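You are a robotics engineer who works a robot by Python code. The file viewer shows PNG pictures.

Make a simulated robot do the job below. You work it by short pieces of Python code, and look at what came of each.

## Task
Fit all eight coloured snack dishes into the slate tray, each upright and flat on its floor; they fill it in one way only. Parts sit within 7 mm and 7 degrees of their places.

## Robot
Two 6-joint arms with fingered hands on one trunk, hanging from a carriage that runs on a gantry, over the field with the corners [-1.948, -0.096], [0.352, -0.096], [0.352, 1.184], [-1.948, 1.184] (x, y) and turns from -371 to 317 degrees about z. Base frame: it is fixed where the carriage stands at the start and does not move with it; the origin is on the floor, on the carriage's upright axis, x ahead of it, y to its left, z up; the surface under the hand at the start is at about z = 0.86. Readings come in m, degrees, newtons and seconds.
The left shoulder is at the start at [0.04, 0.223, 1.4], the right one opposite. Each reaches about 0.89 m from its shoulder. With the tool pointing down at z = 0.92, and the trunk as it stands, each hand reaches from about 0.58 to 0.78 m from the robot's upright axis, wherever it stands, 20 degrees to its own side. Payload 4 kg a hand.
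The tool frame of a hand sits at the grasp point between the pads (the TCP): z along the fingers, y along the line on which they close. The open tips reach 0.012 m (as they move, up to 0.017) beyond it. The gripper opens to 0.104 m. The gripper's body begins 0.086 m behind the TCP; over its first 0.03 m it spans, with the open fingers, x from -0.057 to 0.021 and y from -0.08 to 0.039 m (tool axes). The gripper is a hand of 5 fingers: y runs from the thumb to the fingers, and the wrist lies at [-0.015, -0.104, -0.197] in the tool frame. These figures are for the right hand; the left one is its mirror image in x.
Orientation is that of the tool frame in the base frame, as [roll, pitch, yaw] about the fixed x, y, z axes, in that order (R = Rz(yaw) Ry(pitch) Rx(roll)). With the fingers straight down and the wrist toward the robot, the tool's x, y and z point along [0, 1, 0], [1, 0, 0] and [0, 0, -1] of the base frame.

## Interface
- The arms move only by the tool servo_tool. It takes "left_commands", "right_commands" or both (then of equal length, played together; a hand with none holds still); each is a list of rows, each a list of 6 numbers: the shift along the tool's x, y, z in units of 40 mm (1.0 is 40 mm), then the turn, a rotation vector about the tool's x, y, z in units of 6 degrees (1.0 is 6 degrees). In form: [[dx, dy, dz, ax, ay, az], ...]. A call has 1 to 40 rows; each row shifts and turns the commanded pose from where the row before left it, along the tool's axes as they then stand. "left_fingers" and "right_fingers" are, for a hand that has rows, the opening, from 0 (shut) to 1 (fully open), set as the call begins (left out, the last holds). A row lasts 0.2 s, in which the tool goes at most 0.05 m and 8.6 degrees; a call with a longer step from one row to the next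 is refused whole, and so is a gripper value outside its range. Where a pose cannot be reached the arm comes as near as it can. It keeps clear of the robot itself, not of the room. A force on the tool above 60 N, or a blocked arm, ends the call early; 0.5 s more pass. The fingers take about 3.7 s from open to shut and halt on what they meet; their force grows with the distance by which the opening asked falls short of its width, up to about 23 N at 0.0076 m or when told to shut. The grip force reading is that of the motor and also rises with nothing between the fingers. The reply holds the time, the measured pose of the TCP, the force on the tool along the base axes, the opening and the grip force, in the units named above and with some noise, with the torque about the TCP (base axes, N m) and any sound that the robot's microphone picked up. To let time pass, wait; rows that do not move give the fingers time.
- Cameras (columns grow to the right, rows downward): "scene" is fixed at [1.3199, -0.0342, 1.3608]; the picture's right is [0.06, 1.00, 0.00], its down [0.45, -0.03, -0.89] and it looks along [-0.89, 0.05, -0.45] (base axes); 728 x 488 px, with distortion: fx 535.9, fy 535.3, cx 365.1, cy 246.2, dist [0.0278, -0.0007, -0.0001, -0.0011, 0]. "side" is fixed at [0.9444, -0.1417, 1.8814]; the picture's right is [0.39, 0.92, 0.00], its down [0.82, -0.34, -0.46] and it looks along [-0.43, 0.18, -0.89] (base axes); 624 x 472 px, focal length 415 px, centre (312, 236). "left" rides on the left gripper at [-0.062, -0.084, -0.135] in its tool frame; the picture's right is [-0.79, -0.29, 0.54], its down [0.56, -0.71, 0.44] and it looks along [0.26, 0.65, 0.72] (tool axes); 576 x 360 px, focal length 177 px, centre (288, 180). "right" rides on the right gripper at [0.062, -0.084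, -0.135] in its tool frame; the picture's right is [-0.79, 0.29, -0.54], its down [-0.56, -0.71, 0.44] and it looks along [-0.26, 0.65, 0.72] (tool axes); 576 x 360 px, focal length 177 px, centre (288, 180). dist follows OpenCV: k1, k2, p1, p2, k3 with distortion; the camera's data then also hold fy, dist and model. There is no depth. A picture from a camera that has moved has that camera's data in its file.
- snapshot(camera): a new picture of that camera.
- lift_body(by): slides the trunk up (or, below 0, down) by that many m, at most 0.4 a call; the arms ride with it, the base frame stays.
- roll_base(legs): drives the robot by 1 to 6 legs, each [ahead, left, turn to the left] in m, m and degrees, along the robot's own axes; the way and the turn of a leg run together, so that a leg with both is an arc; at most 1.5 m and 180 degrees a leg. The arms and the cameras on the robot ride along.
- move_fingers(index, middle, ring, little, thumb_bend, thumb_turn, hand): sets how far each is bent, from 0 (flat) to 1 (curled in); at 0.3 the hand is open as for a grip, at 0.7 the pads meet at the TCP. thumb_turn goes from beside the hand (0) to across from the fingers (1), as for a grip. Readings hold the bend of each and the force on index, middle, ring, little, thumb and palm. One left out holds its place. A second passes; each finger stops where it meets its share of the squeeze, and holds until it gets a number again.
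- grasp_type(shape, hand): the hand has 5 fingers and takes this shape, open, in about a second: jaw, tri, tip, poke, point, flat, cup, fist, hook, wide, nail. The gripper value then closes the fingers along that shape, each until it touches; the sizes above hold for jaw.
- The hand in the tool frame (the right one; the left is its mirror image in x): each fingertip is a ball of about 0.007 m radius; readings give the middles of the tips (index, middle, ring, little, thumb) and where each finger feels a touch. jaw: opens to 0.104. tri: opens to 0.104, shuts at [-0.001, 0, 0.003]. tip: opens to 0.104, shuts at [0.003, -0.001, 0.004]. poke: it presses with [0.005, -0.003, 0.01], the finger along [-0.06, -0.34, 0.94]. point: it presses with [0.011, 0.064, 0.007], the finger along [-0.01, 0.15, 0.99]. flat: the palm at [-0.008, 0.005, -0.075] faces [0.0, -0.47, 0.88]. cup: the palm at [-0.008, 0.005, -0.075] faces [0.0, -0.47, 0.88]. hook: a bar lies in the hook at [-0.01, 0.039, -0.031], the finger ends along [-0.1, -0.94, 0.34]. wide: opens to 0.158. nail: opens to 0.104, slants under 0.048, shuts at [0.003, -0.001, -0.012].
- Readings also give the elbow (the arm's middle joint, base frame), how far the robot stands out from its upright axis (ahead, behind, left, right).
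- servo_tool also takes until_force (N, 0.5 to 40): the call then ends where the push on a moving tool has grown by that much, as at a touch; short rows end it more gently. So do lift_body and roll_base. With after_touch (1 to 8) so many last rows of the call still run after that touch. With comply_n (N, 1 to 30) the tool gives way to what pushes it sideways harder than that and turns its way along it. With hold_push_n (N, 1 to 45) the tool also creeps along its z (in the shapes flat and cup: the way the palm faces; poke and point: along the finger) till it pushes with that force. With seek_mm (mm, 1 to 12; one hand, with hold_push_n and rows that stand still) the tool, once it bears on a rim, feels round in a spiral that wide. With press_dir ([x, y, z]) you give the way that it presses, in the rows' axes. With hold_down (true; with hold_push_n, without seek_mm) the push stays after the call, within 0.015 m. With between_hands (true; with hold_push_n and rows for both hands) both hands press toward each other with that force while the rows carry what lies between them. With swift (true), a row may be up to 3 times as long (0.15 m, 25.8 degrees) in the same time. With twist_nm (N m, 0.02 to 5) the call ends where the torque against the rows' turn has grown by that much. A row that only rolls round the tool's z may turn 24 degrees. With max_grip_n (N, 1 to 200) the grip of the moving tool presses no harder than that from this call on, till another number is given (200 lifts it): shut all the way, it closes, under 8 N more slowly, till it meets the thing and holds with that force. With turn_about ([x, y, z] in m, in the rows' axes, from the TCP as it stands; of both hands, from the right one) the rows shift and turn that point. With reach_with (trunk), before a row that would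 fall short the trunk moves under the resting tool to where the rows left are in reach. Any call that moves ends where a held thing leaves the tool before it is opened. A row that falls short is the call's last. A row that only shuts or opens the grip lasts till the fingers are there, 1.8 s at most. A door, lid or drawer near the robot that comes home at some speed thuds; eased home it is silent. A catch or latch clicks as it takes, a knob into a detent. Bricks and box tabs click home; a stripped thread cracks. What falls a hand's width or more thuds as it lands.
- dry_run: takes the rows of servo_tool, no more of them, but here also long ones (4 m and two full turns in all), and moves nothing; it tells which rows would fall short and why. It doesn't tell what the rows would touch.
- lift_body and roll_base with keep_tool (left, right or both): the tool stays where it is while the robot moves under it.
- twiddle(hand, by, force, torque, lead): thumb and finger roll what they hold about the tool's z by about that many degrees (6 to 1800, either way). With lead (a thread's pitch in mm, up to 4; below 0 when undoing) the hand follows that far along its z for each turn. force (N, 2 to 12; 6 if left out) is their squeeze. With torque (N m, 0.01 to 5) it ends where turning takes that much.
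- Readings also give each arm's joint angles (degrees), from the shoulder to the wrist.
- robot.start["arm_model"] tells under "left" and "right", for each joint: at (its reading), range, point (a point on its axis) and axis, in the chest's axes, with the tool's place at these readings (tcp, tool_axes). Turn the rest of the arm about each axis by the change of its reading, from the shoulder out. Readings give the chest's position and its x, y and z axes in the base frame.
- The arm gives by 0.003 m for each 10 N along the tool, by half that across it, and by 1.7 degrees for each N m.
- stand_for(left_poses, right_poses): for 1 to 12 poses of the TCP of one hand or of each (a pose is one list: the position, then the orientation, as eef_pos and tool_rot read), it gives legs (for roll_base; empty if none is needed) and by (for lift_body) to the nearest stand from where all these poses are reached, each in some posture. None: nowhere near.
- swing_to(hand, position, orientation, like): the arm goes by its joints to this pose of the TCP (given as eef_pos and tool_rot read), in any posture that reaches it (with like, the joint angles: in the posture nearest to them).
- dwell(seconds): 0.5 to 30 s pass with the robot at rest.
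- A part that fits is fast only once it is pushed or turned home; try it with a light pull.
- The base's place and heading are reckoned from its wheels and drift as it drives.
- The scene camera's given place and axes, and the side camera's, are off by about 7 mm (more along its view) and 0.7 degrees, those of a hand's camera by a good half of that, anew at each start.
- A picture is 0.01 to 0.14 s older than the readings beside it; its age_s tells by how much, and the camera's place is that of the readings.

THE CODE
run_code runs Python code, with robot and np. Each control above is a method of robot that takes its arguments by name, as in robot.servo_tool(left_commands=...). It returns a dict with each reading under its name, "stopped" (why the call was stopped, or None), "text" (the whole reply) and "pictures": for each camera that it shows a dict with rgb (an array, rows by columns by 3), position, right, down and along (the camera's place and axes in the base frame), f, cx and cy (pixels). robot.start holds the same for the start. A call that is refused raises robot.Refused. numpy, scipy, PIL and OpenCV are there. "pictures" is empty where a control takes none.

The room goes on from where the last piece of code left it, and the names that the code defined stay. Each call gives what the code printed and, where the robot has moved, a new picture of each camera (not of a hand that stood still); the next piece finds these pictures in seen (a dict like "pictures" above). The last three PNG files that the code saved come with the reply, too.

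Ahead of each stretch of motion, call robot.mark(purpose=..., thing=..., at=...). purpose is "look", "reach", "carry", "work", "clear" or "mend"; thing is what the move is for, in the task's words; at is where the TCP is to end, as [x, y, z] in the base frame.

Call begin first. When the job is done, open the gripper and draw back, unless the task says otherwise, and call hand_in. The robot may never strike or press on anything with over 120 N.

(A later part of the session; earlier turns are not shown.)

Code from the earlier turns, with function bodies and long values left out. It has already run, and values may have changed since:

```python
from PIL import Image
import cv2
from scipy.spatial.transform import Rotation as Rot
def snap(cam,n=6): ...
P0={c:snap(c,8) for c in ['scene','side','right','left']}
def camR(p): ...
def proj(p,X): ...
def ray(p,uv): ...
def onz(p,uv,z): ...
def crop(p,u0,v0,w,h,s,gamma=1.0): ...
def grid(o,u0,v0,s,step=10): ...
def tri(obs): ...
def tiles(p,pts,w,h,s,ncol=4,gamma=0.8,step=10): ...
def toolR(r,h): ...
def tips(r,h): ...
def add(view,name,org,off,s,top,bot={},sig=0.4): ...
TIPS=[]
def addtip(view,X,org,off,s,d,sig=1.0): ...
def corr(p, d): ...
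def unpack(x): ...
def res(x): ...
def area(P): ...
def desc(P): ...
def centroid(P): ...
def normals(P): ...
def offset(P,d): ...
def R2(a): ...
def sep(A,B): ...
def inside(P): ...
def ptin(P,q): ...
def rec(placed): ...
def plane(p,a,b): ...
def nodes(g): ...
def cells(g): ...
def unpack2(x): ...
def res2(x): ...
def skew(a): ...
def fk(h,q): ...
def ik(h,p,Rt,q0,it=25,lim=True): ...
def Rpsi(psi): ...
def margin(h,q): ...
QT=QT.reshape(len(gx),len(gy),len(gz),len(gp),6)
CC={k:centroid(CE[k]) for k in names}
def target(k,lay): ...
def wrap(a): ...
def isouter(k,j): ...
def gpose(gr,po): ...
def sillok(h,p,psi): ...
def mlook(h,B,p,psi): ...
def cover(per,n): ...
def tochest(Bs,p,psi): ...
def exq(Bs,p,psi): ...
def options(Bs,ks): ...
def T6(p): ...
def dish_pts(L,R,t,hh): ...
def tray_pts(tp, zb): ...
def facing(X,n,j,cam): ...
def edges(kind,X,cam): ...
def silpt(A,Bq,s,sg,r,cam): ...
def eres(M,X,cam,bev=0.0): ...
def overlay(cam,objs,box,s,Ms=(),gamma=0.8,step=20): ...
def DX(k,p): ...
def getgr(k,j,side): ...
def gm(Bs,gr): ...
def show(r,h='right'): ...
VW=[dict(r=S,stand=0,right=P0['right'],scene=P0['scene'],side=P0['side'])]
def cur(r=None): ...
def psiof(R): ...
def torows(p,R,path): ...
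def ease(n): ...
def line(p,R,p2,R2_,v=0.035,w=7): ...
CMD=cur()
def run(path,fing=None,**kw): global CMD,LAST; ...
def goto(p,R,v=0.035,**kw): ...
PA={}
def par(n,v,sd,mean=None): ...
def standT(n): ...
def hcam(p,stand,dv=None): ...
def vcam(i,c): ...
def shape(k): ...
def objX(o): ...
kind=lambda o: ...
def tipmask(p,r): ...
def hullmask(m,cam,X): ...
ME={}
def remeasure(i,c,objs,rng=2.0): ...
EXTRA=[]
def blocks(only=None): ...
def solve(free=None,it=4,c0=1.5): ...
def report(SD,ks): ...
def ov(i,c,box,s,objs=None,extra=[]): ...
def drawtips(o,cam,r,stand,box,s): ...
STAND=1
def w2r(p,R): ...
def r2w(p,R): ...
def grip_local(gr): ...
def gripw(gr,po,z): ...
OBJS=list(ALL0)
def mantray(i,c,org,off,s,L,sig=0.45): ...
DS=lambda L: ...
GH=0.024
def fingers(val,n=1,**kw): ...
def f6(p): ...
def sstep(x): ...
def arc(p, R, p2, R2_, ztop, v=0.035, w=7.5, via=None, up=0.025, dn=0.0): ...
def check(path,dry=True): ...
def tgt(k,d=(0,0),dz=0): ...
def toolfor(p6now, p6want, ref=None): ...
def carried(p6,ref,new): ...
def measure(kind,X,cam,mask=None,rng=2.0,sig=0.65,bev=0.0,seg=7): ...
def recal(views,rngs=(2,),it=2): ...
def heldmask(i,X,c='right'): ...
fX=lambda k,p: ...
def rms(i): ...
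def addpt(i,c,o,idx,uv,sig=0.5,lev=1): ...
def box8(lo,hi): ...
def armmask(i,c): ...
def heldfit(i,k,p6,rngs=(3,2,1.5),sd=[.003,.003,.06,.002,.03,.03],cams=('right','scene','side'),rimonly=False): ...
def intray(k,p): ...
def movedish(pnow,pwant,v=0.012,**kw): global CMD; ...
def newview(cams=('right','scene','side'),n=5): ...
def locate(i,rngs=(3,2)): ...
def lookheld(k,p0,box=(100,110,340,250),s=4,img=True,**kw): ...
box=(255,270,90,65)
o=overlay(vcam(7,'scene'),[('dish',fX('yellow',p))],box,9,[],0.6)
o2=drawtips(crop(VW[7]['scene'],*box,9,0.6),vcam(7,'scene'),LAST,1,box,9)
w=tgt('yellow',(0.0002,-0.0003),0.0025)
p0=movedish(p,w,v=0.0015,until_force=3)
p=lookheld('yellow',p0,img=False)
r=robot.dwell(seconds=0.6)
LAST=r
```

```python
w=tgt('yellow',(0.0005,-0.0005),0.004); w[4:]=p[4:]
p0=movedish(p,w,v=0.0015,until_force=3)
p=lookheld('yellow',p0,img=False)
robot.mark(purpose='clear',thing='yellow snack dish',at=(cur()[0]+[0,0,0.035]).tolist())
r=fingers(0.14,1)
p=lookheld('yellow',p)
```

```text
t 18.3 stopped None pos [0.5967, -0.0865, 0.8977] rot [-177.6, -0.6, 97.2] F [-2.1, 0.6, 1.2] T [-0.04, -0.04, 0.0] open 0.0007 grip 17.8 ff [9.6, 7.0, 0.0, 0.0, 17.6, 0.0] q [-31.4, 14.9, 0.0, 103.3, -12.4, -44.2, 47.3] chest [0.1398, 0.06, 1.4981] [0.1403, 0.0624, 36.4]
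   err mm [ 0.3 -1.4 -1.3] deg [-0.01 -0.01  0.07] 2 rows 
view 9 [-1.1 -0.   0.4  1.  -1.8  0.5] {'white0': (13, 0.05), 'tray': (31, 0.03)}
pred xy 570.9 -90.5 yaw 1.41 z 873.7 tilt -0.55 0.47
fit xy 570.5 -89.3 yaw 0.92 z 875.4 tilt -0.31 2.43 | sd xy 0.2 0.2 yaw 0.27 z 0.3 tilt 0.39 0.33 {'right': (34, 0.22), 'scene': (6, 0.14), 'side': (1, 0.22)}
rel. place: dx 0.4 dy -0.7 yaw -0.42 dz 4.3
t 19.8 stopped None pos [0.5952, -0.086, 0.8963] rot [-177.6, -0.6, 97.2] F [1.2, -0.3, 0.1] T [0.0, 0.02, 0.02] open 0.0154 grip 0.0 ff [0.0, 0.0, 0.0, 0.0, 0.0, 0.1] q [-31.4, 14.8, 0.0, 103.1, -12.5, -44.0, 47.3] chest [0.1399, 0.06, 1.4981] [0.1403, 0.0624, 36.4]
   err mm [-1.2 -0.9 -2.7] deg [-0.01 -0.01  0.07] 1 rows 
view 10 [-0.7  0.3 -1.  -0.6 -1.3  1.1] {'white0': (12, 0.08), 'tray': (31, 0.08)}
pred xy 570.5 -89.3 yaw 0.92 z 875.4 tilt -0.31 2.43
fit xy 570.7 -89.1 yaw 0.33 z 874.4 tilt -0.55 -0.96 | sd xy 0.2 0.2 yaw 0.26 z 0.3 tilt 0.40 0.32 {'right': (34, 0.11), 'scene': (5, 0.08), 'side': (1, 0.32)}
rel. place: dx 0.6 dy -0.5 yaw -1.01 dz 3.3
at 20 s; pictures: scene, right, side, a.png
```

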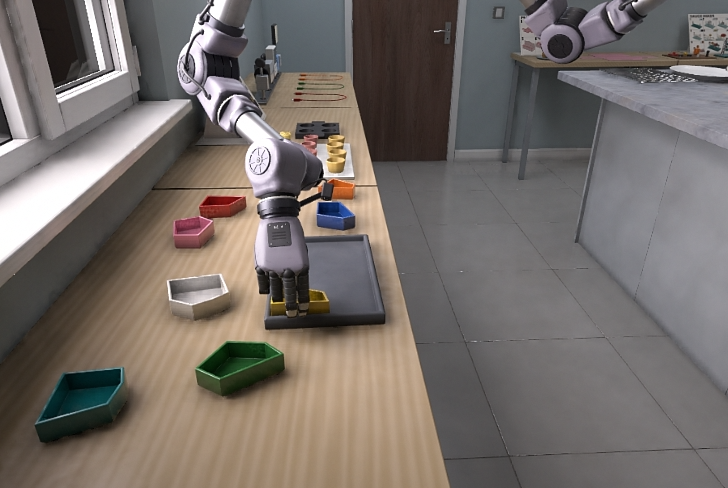

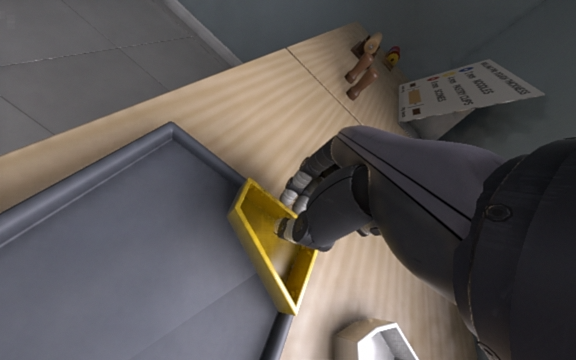

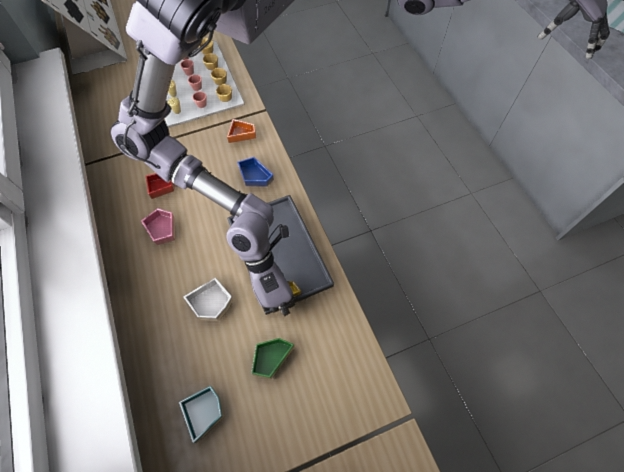

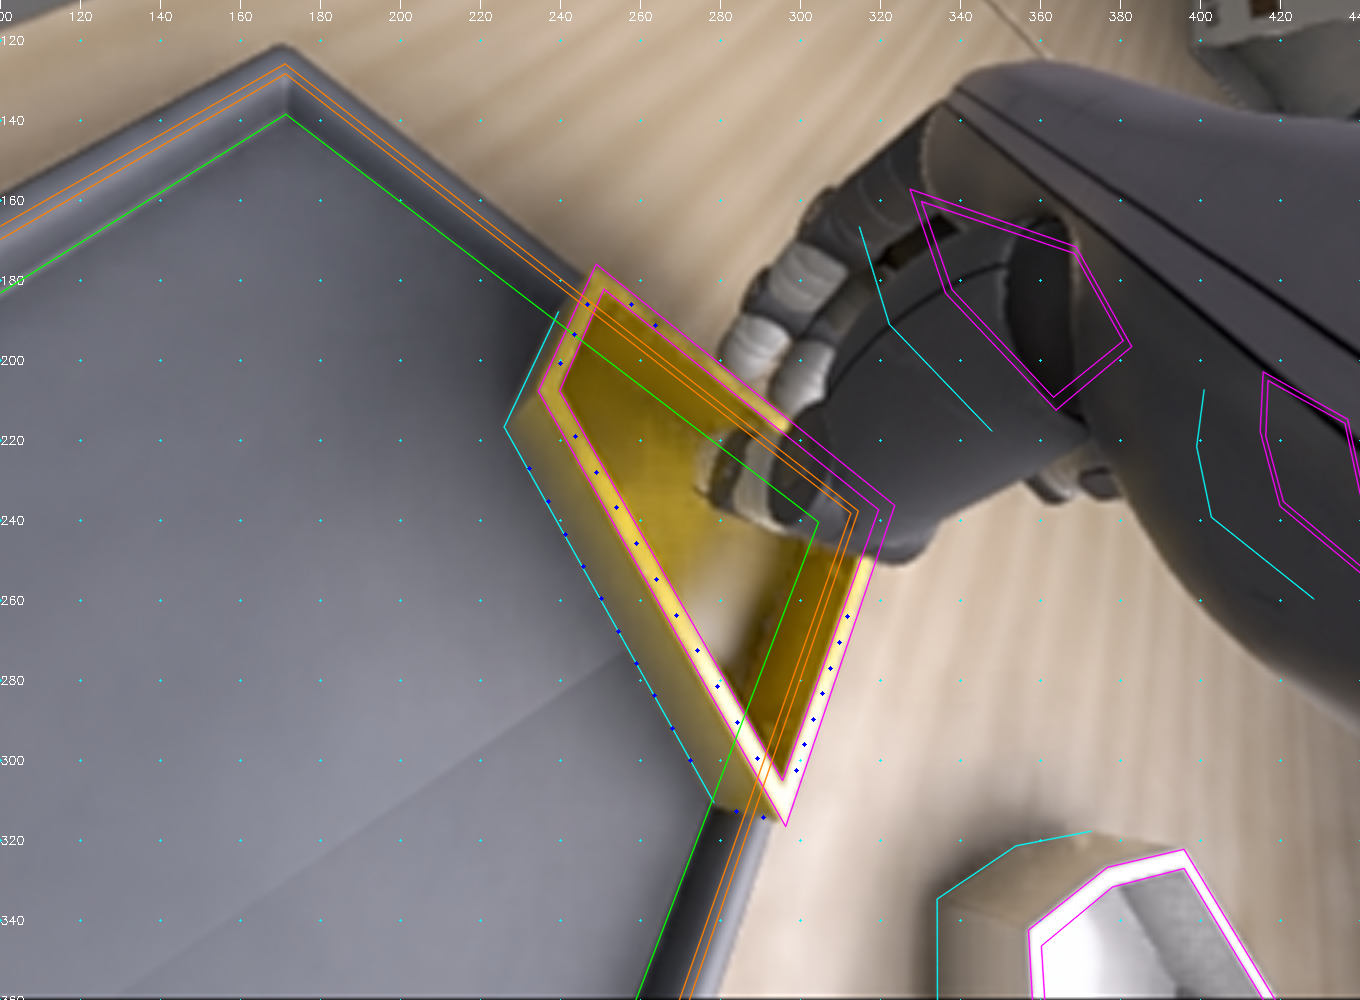

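```python
par('fl',[0.010],0.001)
def objX(o):
    if o=='tray': return tray_pts(PA['tray'],PA['z'][0])
    z=PA['z'][0]+(0 if o[-1]=='0' else PA['fl'][0]); return dish_pts(shape(o[:-1]),*T6([*PA[o],z,0,0]),PA['z'][1])
def blocks(only=None):
    Bk=[]
    for (i,c,o),M in ME.items():
        dep=[c,'z',o]+(['g'] if o!='tray' else [])+(['fl'] if o[-1] not in '0y' else [])+(['st%d'%VW[i]['stand'],'v%d'%i] if c=='right' else [])
        Bk.append((dep,lambda i=i,c=c,o=o,M=M:eres(M,objX(o),vcam(i,c),PA['tray'][8]),True))
    for v,X,uv,s in TIPS: Bk.append(([v],lambda v=v,X=X,uv=uv,s=s:(proj(corr(P0[v],PA[v]),X)[0]-uv)/s,True))
    return Bk+EXTRA
def tgt(k,d=(0,0),dz=0):
    T=PA['tray']; return np.r_[T[:2]+R2(T[2])@(CC[k]+np.array(d)),T[2],PA['z'][0]+PA['fl'][0]+dz,0,0]
def gripw(gr,po,z):
    c,an=grip_local(gr); R=Rpsi(an+np.degrees(po[2])+4.0); return np.r_[po[:2]+R2(po[2])@c,z]+R@[0.001,0.0,0],R
par('yellow1',p[:3],[.003,.003,.05]); OBJS.append('yellow1'); VW[10]['objs']=list(OBJS); del VW[10]['rightmask']
def approach(gr,ztop=0.95,zh=0.915,go=True,**kw):
    global CMD
    k=gr['k']; CMD=cur(); goal=w2r(*gripw(gr,PA[k+'0'],zh)); path=arc(*CMD,*goal,ztop,v=0.04,up=0.035,**kw)
    if check(path)>3 and go:
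        robot.mark(purpose='reach',thing=k+' snack dish',at=w2r(*gripw(gr,PA[k+'0'],PA['z'][0]+GH))[0].tolist())
        run(path,fing=0.18); return True
def lookfree(box=(0,80,440,280),s=3,fixed=True):
    i=newview(); locate(i,(4,2))
    if fixed:
        for c in ['scene','side']:
            VW[i][c+'mask']=armmask(i,c); remeasure(i,c,[o for o in OBJS if o[-1] not in '0y'],1.5)
    Image.fromarray(ov(i,'right',box,s)).save('a.png'); return i
gr=getgr('teal',4,1)
if approach(gr): i=lookfree()
```

```text
16 rows; margins [34, 33, 32, 31, 31, 31, 32, 33, 35, 36, 39, 42, 41, 42, 36, 33] end q [ -4.  41.  58.   8. -71. 110.]
  least y (y,z): elbow [-0.3405  1.2617] wrist [-0.2743  1.1123] cam [-0.2823  1.05  ]
  dry: every row is in reach
right fingertips at the last pose, as now bent (base frame): [[0.783, -0.387, 0.912], [0.766, -0.39, 0.912], [0.747, -0.372, 0.972], [0.731, -0.372, 0.979], [0.772, -0.36, 0.913]]
t 23.7 stopped None pos [0.7753, -0.3746, 0.9164] rot [179.8, 0.1, 9.3] F [-0.7, -0.3, -0.9] T [-0.04, 0.02, -0.04] open 0.0189 grip 0.1 ff [0.1, 0.0, 0.0, 0.0, 0.0, 0.0] q [-3.2, 41.0, 0.0, 56.9, 7.7, -70.7, 109.9] chest [0.1399, 0.06, 1.4981] [0.1403, 0.0624, 36.4]
   err mm [3.  0.4 1.4] deg [-0.21  0.07  0.22] 16 rows 
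view 11 [ 0.6  1.4 -0.9 -2.7  1.  -1.1] {'teal0': (31, 0.22)}
at 24 s; pictures: scene, right, side, a.png
```

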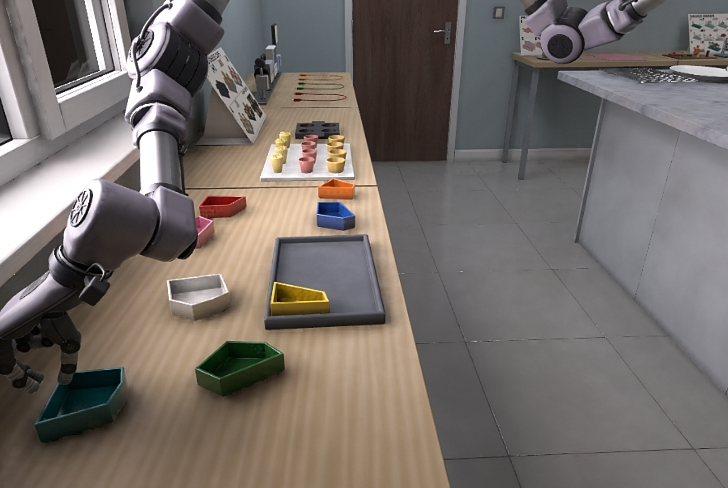

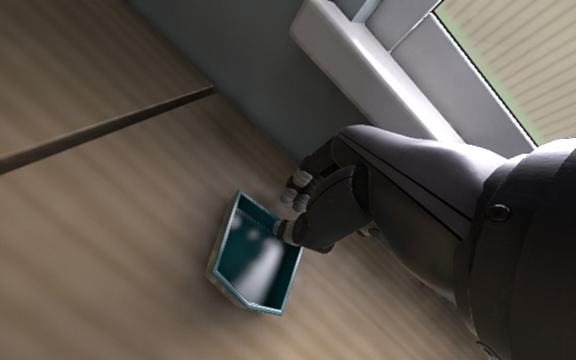

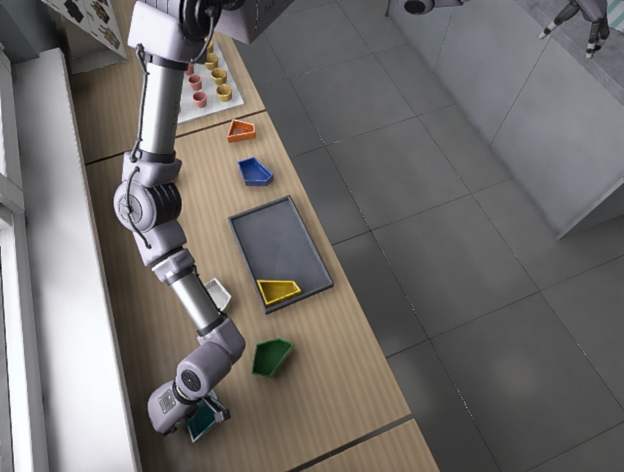

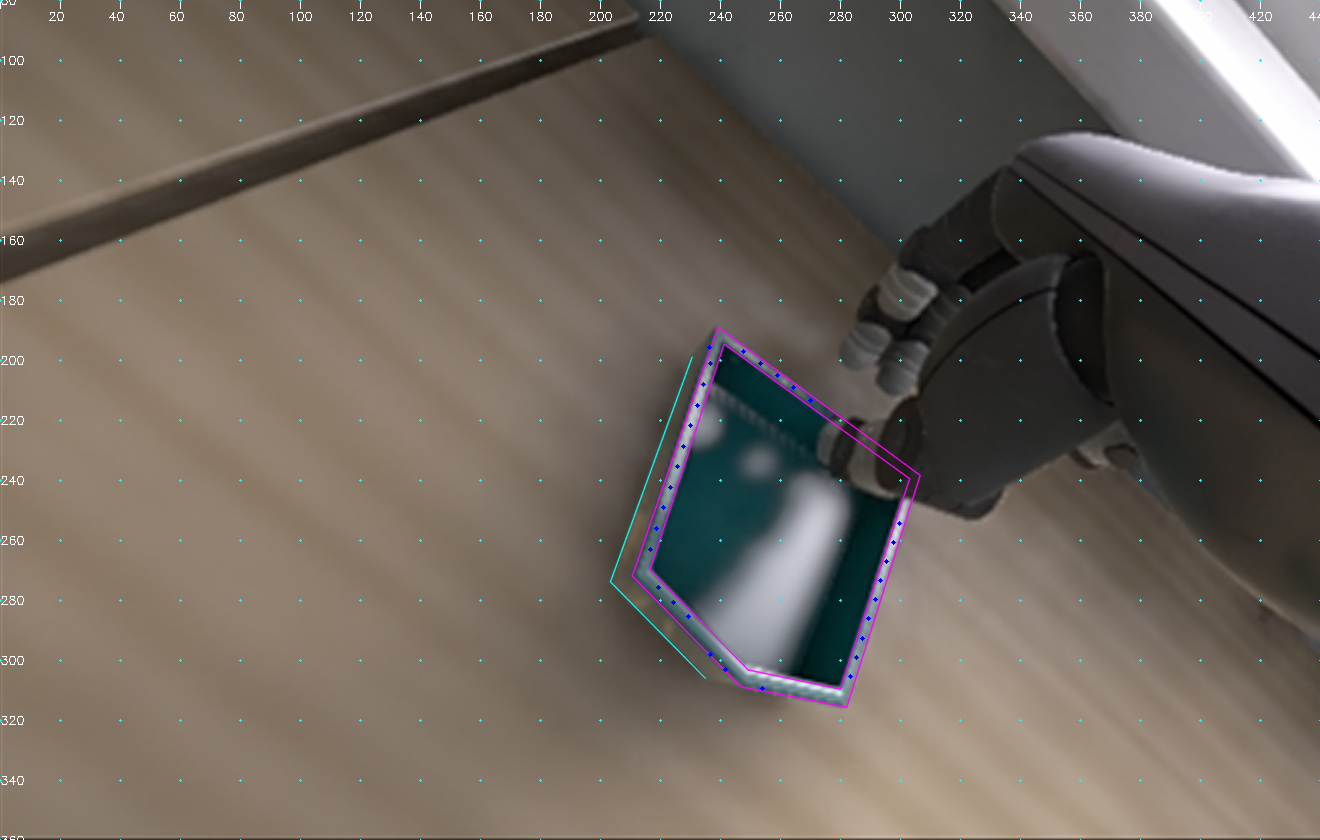

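```python
for j in [10,11]: remeasure(j,'right',VW[j]['objs'],2)
SD=solve(it=3); report(SD,['right','z','fl','g','tray','st1','v11']); print(intray('yellow',PA['yellow1']))
def grasp(gr):
    global CMD
    k=gr['k']; CMD=cur(); i=len(VW)-1
    cam=vcam(i,'right'); cam0=hcam(VW[i]['right'],STAND); pw,Rw=gripw(gr,PA[k+'0'],PA['z'][0]+GH)
    pc=cam0['position']+((pw-cam['position'])@camR(cam).T)@camR(cam0); print('local corr',((pc-pw)*1e3).round(1))
    r=goto(*w2r(pc,Rw),v=0.014)
    if r['stopped'] or max(r['right_finger forces'])>1: return None
    r=fingers(0.0,1,max_grip_n=20); print(r['right_touch'])
    OBJS.remove(k+'0'); p0=np.r_[PA[k+'0'],PA['z'][0],0,0]
    p=lookheld(k,p0,img=False,rngs=(4,2,1.5),sd=[.003,.003,.06,.001,.015,.015])
    ff=r['right_finger forces']
    return p if min(ff[0],ff[1],ff[4])>3 else None
def carry(k,p,d,dz=0.035,ztop=0.95,go=True,**kw):
    global CMD
    CMD=cur(); ref=cur(); goal=toolfor(p,tgt(k,d,dz)); path=arc(*CMD,*goal,ztop,v=0.035,up=0.045,**kw)
    if check(path)>3 and go:
        robot.mark(purpose='carry',thing=k+' snack dish',at=toolfor(p,tgt(k))[0].tolist())
        run(path); return lookheld(k,carried(p,ref,cur()),rngs=(4,2,1.5),sd=[.003,.003,.06,.003,.06,.06])
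p=grasp(gr)
if p is not None: p=carry('teal',p,(-0.010,-0.0015))
```

```text
right [-0.1  3.5 -3.4  6.4 -8.7 -1.8] +- [0.6 0.6 0.6 1.6 1.6 1.4]
z [863.8  28. ] +- [0.7 0.2]
fl [9.9] +- [0.2]
g [279.5 170.   93.7  93.9  55.6 133.1 184.7  69.5 162.1 208.7  60.4  69.2  88.4  86.  120.2  96.1 156.   69.1 206.6  94.9 246.9  86.    0.8] +- [1.6 1.  1.2 0.6 1.1 1.5 1.2 0.8 1.  1.2 0.7 0.6 0.9 0.6 0.9 0.6 0.9 0.6 1.3 0.6 1.3 0.5 0.2]
tray [455.2 -45.4  24.  279.6 170.1  10.7  18.2   6.7   4.3] +- [0.9 0.5 2.  0.9 0.4 0.2 0.6 0.4 0.9]
st1 [-0.4 -0.4 -1.6] +- [0.7 0.6 1.7]
v11 [ 0.3  0.  -0.3 -0.2  0.6 -0. ] +- [0.6 0.6 0.6 1.9 1.9 1.9]
rel. place: dx 0.1 dy -0.6 yaw -0.87
local corr [ 0.3 -0.1 -0.4]
t 24.9 stopped None pos [0.7713, -0.3763, 0.8871] rot [-179.7, 0.0, 9.2] F [-0.5, 1.2, -0.2] T [0.01, -0.02, 0.03] open 0.0189 grip 0.1 ff [0.0, 0.1, 0.1, 0.1, 0.1, 0.0] q [1.5, 37.8, 0.0, 46.9, 4.3, -64.2, 108.6] chest [0.1399, 0.06, 1.4981] [0.1403, 0.0624, 36.4]
   err mm [-2.1  0.3 -0.3] deg [ 0.3   0.05 -0.07] 4 rows 
t 26.6 stopped None pos [0.7711, -0.3763, 0.8871] rot [-179.7, 0.0, 9.2] F [0.7, 0.2, -0.7] T [-0.05, -0.01, 0.0] open 0.0001 grip 20.1 ff [9.7, 8.3, 0.1, 0.0, 17.8, 0.1] q [1.4, 37.8, 0.0, 47.0, 4.3, -64.2, 108.6] chest [0.1399, 0.0599, 1.4981] [0.1403, 0.0624, 36.4]
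   err mm [-2.3  0.3 -0.3] deg [ 0.3   0.05 -0.07] 1 rows 
[[0.0063, 0.0022, 0.0036], [-0.0106, 0.001, 0.0039], None, None, [-0.0005, -0.0021, 0.0023]]
view 12 [0. 0. 0. 0. 0. 0.] {}
pred xy 768.0 -342.4 yaw -174.83 z 863.8 tilt 0.00 0.00
fit xy 769.8 -341.1 yaw -175.95 z 864.0 tilt 0.69 -1.14 | sd xy 0.1 0.3 yaw 0.33 z 0.2 tilt 0.44 0.19 {'right': (27, 0.14), 'scene': (26, 0.25), 'side': (4, 0.61)}
rel. place: dx 209.1 dy -350.1 yaw -177.33 dz -9.7
28 rows; margins [25, 31, 37, 42, 43, 42, 39, 36, 33, 31, 30, 28, 27, 26, 26, 26, 26, 25, 25, 27, 28, 27, 27, 27, 27, 29, 30, 31] end q [-21.  18. 113.  47. -69. -59.]
  least y (y,z): elbow [-0.3623  1.2804] wrist [-0.2766  1.1053] cam [-0.2842  1.0288]
  dry: every row is in reach
right fingertips at the last pose, as now bent (base frame): [[0.538, 0.045, 0.926], [0.554, 0.046, 0.928], [0.57, 0.034, 0.991], [0.586, 0.034, 0.998], [0.546, 0.031, 0.928]]
t 32.6 stopped None pos [0.5448, 0.0382, 0.9312] rot [179.9, 1.4, -173.8] F [-0.3, 0.0, -1.1] T [0.09, -0.02, 0.02] open 0.0001 grip 20.2 ff [10.9, 7.9, 0.0, 0.0, 18.9, 0.1] q [-20.7, 18.0, 0.0, 112.9, 47.1, -68.6, -58.9] chest [0.1398, 0.06, 1.4981] [0.1403, 0.0624, 36.4]
   err mm [ 1.4 -0.3 -1. ] deg [-0.08 -0.18 -0.33] 28 rows 
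view 13 [ 1.1  0.1  0.1  0.2  1.6 -1.6] {'tray': (22, 0.13), 'yellow1': (8, 0.1)}
pred xy 543.6 1.8 yaw 1.05 z 907.7 tilt -0.08 -0.18
fit xy 544.6 2.9 yaw 1.64 z 905.3 tilt 3.25 -1.53 | sd xy 0.2 0.2 yaw 0.25 z 0.2 tilt 0.54 0.32 {'right': (27, 0.11), 'scene': (13, 0.58), 'side': (3, 0.19)}
rel. place: dx -7.7 dy -0.8 yaw 0.26 dz 31.6
at 33 s; pictures: scene, right, side, a.png
```

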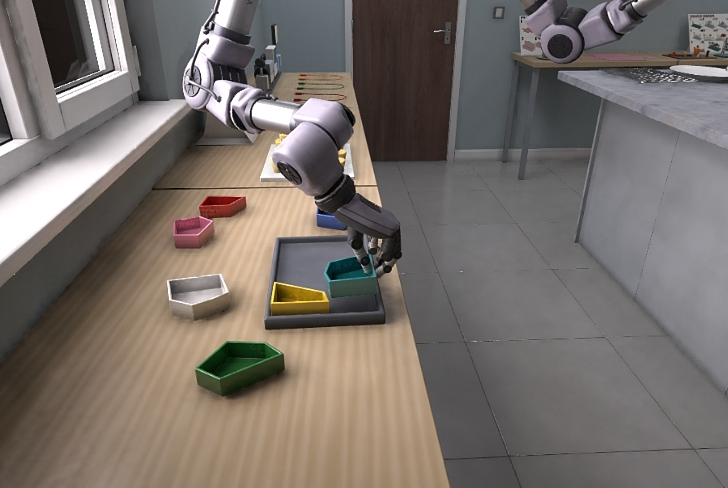

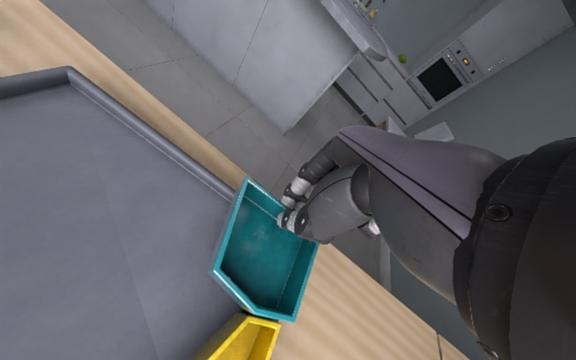

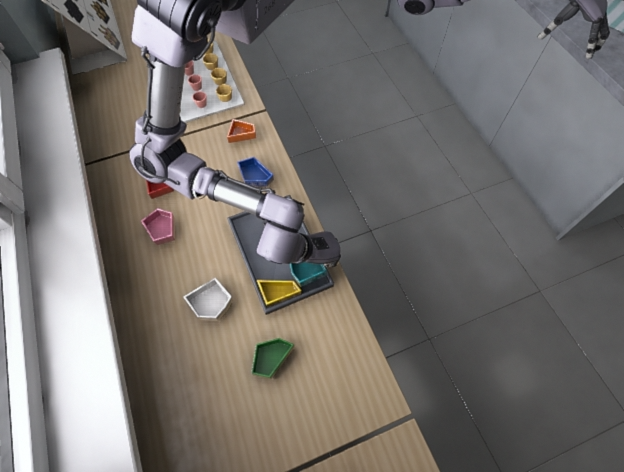

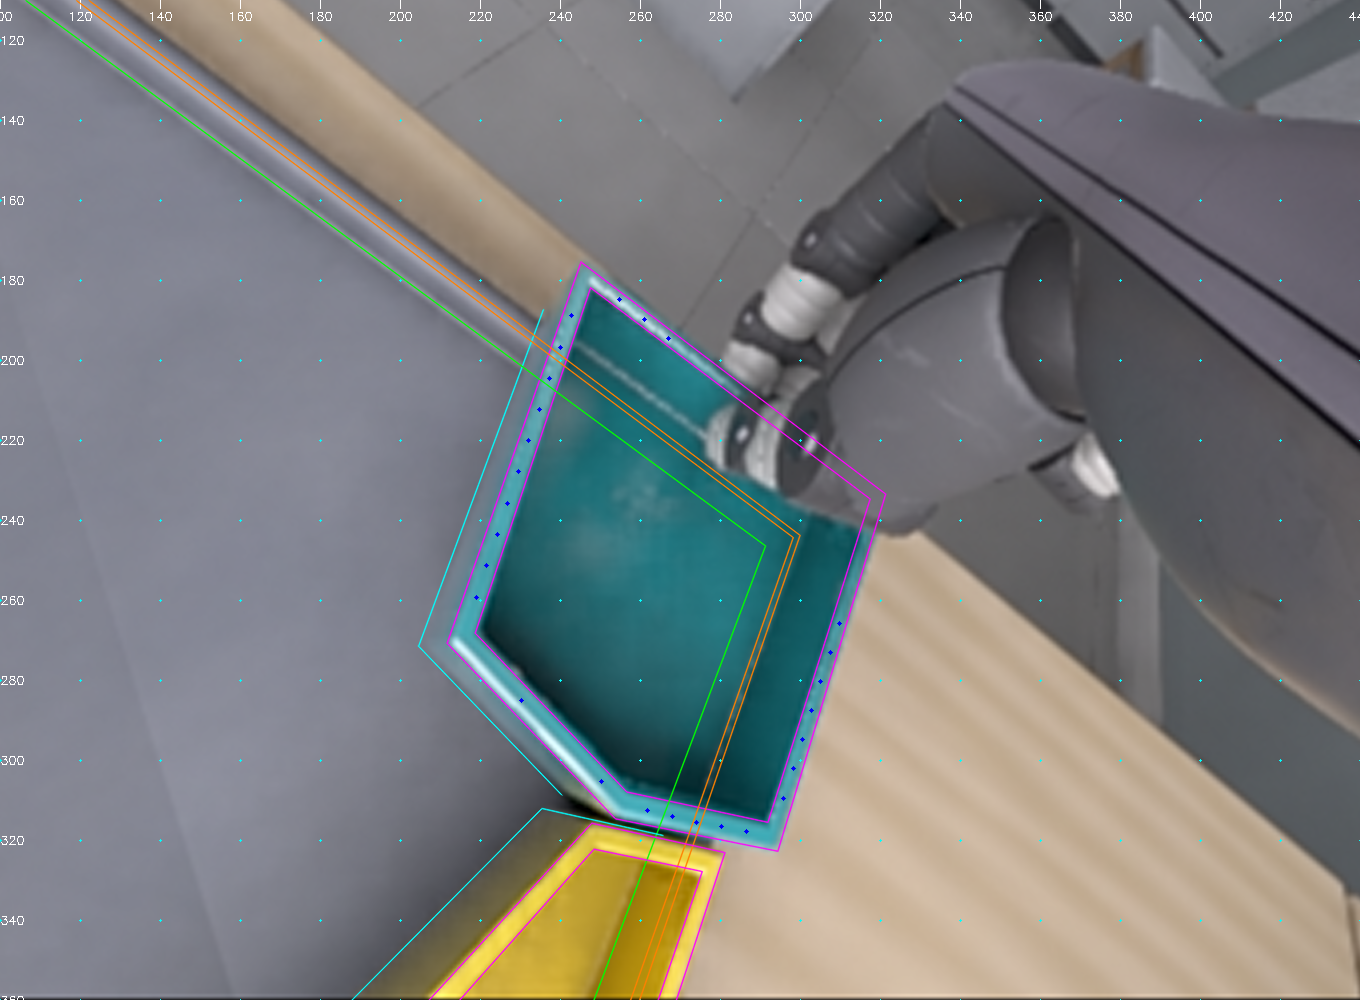

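```python
def gaps(k,p):
    X=fX(k,p); n=len(X)//4; out={}
    Hh=cv2.convexHull((X[:2*n,:2]).astype(np.float32),clockwise=True)[:,0].astype(float)
    if area(Hh)>0: Hh=Hh[::-1]
    for o in OBJS:
        if o[-1] not in '0y' and o[:-1]!=k:
            Y=objX(o); s=sep(Hh,Y[:len(Y)//4,:2])
            if s<0.012: out[o]=round(s*1e3,1)
    T=PA['tray']; Q=(X[:n,:2]-T[:2])@R2(T[2])
    for nm,s in [('x-',Q[:,0].min()+T[3]/2),('x+',T[3]/2-Q[:,0].max()),('y-',Q[:,1].min()+T[4]/2),('y+',T[4]/2-Q[:,1].max())]:
        if s<0.012: out[nm]=round(s*1e3,1)
    return {a:float(b) for a,b in out.items()}
def lower(k,p,w,uf=3.0,mid=None):
    # align during the first few mm, then straight down
    global CMD
    CMD=cur(); ref=cur(); m=w.copy(); m[3]=p[3]-0.002 if mid is None else mid
    a=toolfor(p,m); b=toolfor(p,w); path=[a]+line(*a,*b,v=0.005)
    run(path,until_force=uf); return carried(p,ref,cur())
w=tgt('teal',(-0.008,-0.0014),0.002); print(gaps('teal',w))
p0=lower('teal',p,w); p=lookheld('teal',p0); print(gaps('teal',p))
```

```text
{'yellow1': 2.8, 'x+': 8.9, 'y+': 2.3}
t 34.9 stopped None pos [0.5451, 0.0396, 0.9004] rot [-177.1, -0.3, -173.7] F [-0.7, -0.1, -1.6] T [0.08, -0.04, -0.03] open 0.0001 grip 20.3 ff [11.1, 7.7, 0.0, 0.0, 18.9, 0.0] q [-17.2, 14.0, 0.0, 106.1, 43.0, -70.6, -61.4] chest [0.1398, 0.06, 1.4981] [0.1403, 0.0624, 36.4]
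   err mm [-0.2  0.6  0.8] deg [ 0.08 -0.16  0.34] 9 rows 
view 14 [ 0.8  0.4 -0.4 -0.3  0.6 -1.1] {'tray': (17, 0.12), 'yellow1': (6, 0.04)}
pred xy 544.4 2.9 yaw 1.71 z 876.5 tilt 0.08 -0.16
fit xy 544.6 3.7 yaw 2.07 z 876.4 tilt 0.46 -0.07 | sd xy 0.2 0.2 yaw 0.29 z 0.2 tilt 0.60 0.33 {'right': (26, 0.14), 'scene': (16, 0.41)}
rel. place: dx -7.7 dy 0.0 yaw 0.69 dz 2.7
{'yellow1': 4.0, 'x+': 8.1, 'y+': 0.4}
at 35 s; pictures: scene, right, side, a.png
```

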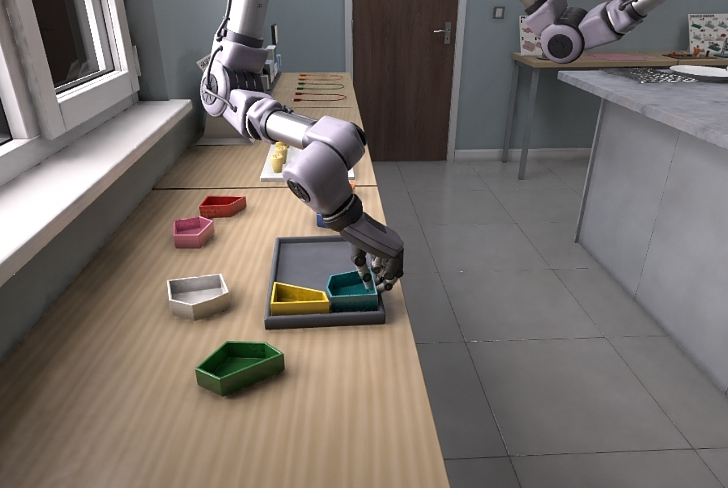

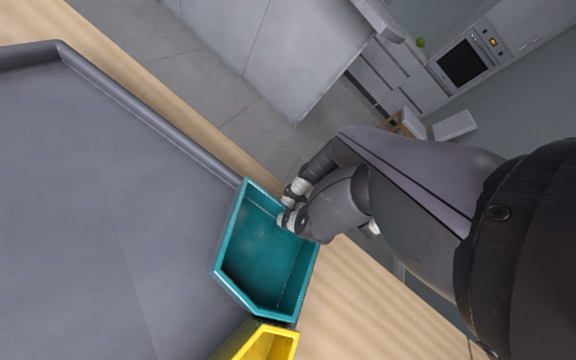

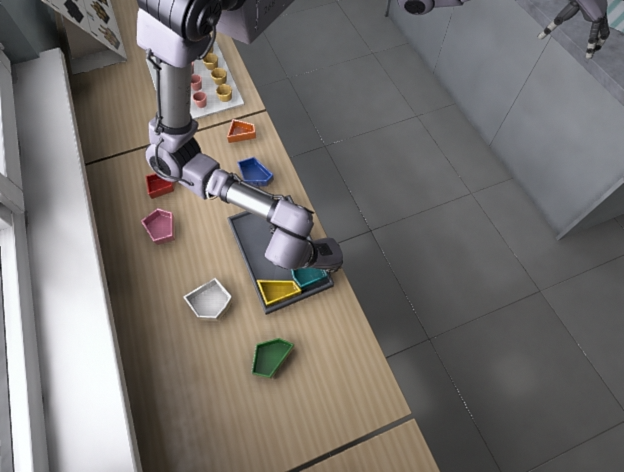

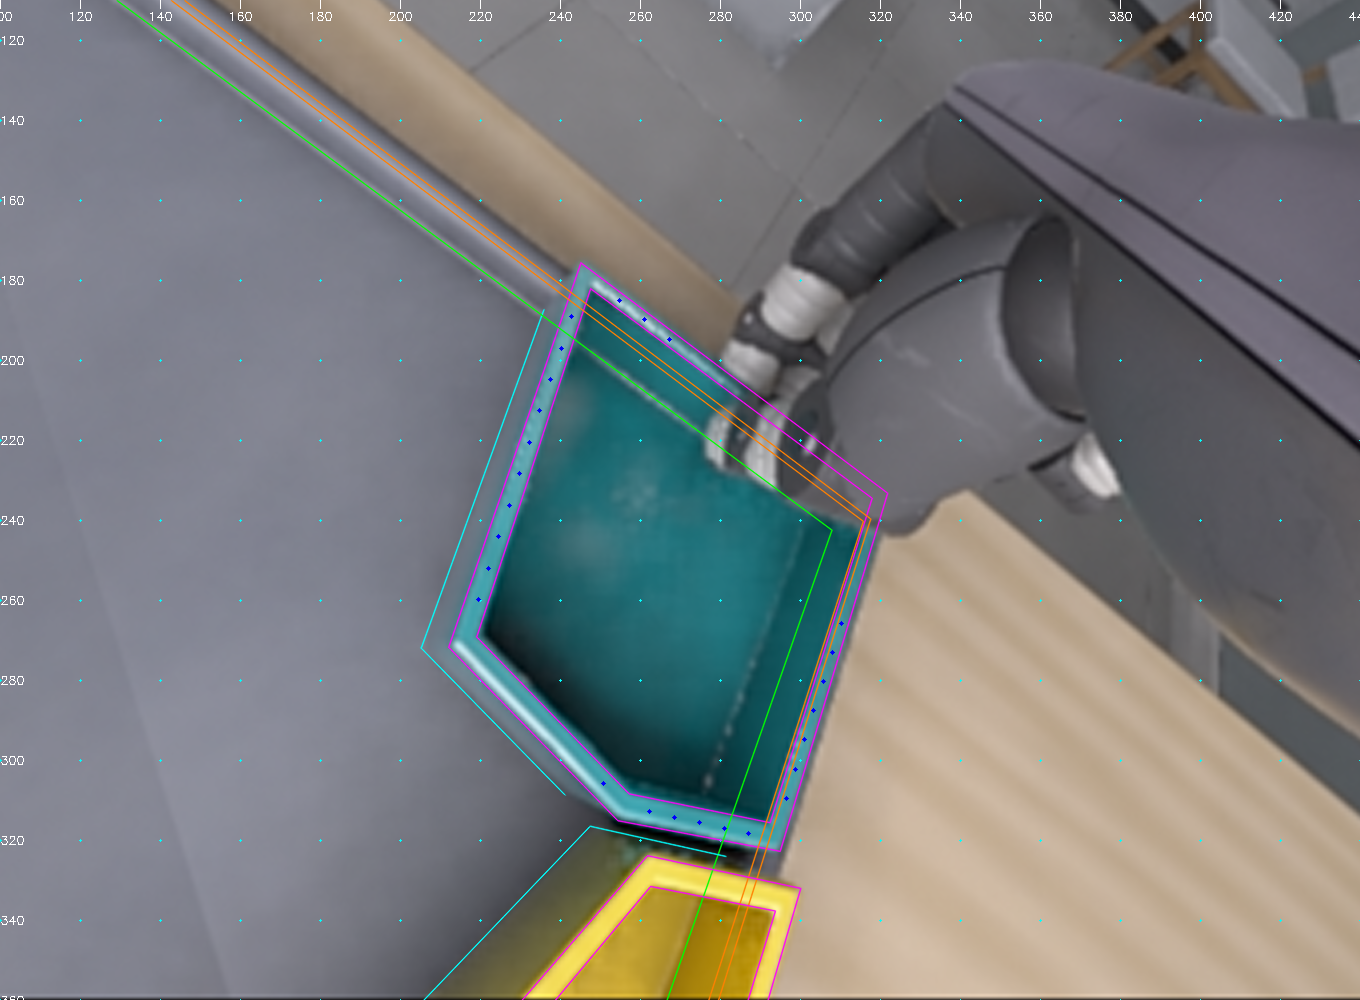

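```python
p0=movedish(p,tgt('teal',(0.0008,0.0004),0.0002),v=0.003,until_force=3); p=lookheld('teal',p0,img=False); print(gaps('teal',p))
```

```text
t 36.3 stopped None pos [0.5543, 0.0391, 0.8965] rot [-176.6, -0.3, -174.2] F [-1.1, -0.5, -0.4] T [0.06, -0.01, 0.01] open 0.0001 grip 20.7 ff [11.2, 7.8, 0.0, 0.0, 19.3, 0.1] q [-15.8, 14.3, 0.0, 104.3, 43.0, -70.5, -61.3] chest [0.1398, 0.0599, 1.4981] [0.1403, 0.0624, 36.4]
   err mm [ 0.2 -1.3 -1.1] deg [-0.03 -0.13  0.2 ] 5 rows 
view 15 [-0.1  0.8  0.1 -1.2  0.   0.4] {'tray': (16, 0.09), 'yellow1': (7, 0.09)}
pred xy 553.5 3.0 yaw 1.57 z 872.8 tilt -0.03 -0.13
fit xy 552.8 3.2 yaw 1.45 z 873.7 tilt -0.88 0.33 | sd xy 0.2 0.2 yaw 0.28 z 0.2 tilt 0.56 0.36 {'right': (27, 0.14), 'scene': (15, 0.22)}
rel. place: dx 0.5 dy -0.7 yaw 0.07 dz -0.0
{'yellow1': 1.5, 'x+': 0.3, 'y+': 1.5}
at 36 s; pictures: scene, right, side
```

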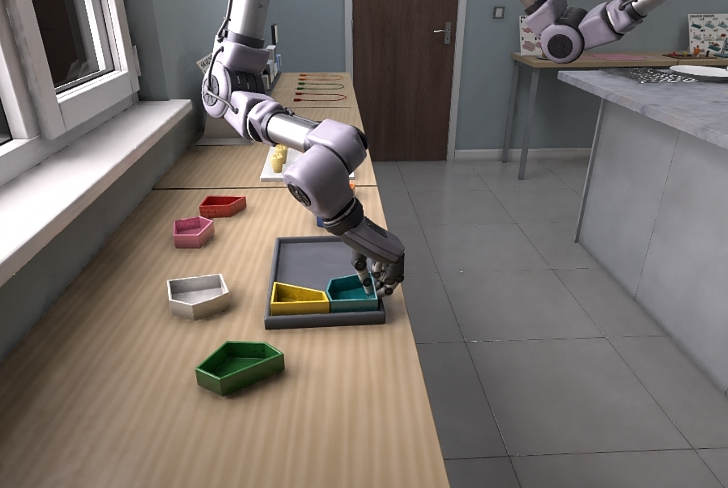

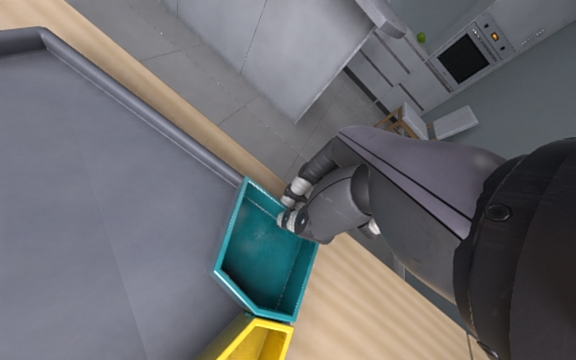

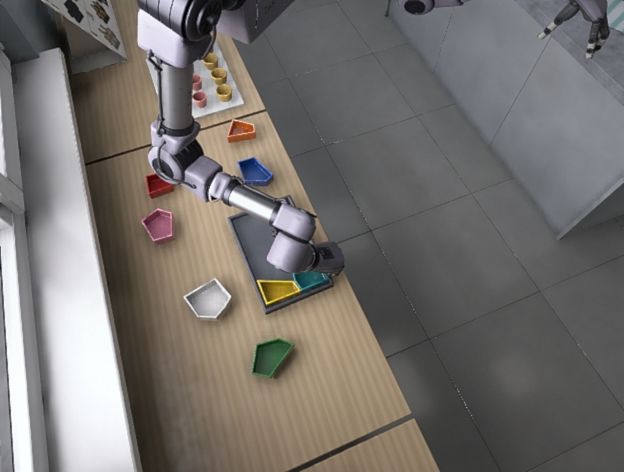

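```python
def release(k,p):
    robot.mark(purpose='clear',thing=k+' snack dish',at=(cur()[0]+[0,0,0.035]).tolist())
    r=fingers(0.14,1); p=lookheld(k,p,img=False); print(gaps(k,p))
    par(k+'1',p[:3],[.003,.003,.05]); OBJS.append(k+'1'); i=len(VW)-1; VW[i]['objs']=list(OBJS); del VW[i]['rightmask']; remeasure(i,'right',OBJS,2)
release('teal',p)
def reachinfo(gr,Bs=None,tilt=4):
    Bs=np.array([[*LAST['chest position'][:2],LAST['robot x, y, heading'][2],LAST['chest position'][2]]]) if Bs is None else Bs; out=[]
    for po,z,tl in [(PA[gr['k']+'0'],0.888,0),(PA[gr['k']+'0'],0.94,0),(tgt(gr['k']),0.94,0),(tgt(gr['k']),0.933,tilt),(tgt(gr['k']),0.897,tilt)]:
        p,R=gripw(gr,po,z); X,ps=tochest(Bs,p,psiof(R)); seed=QT[8,14,2][np.clip(np.round(ps/10).astype(int)+20,5,35)].astype(float)
        q,e=ik('right',X,Rpsi(ps)@Rot.from_euler('x',tl*gr['side'],degrees=True).as_matrix(),seed,14,lim=False); out.append(np.where(e<1e-3,np.maximum(margin('right',q),-30),-30))
    return np.array(out).T
for c in [('green',3,1),('green',4,-1),('white',0,1),('white',4,1)]: print(c,reachinfo(getgr(*c)).round())
```

```text
t 37.8 stopped None pos [0.5545, 0.0392, 0.8966] rot [-176.5, -0.4, -174.2] F [1.2, -0.1, 0.3] T [0.03, 0.01, 0.0] open 0.0172 grip 0.0 ff [0.0, 0.0, 0.0, 0.1, 0.0, 0.1] q [-15.7, 14.2, 0.0, 104.3, 42.8, -70.6, -61.2] chest [0.1399, 0.06, 1.4981] [0.1403, 0.0624, 36.4]
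   err mm [ 0.4 -1.2 -1. ] deg [-0.14 -0.04  0.2 ] 1 rows 
view 16 [-0.1  0.8  0.1 -1.2  0.1  0.4] {'tray': (16, 0.08), 'yellow1': (7, 0.11)}
pred xy 552.8 3.2 yaw 1.45 z 873.7 tilt -0.88 0.33
fit xy 552.9 3.2 yaw 1.41 z 873.7 tilt -1.09 0.36 | sd xy 0.2 0.2 yaw 0.27 z 0.2 tilt 0.48 0.39 {'right': (28, 0.17), 'scene': (15, 0.27)}
rel. place: dx 0.5 dy -0.7 yaw 0.03 dz -0.0
{'yellow1': 1.5, 'x+': 0.3, 'y+': 1.6}
('green', 3, 1) [[44. 49. 13. 15. 21.]]
('green', 4, -1) [[27. 19. 16. 16. 15.]]
('white', 0, 1) [[16. 22. 12. 14. 15.]]
('white', 4, 1) [[16.  7. 16. 18. 21.]]
at 38 s; pictures: scene, right, side
```

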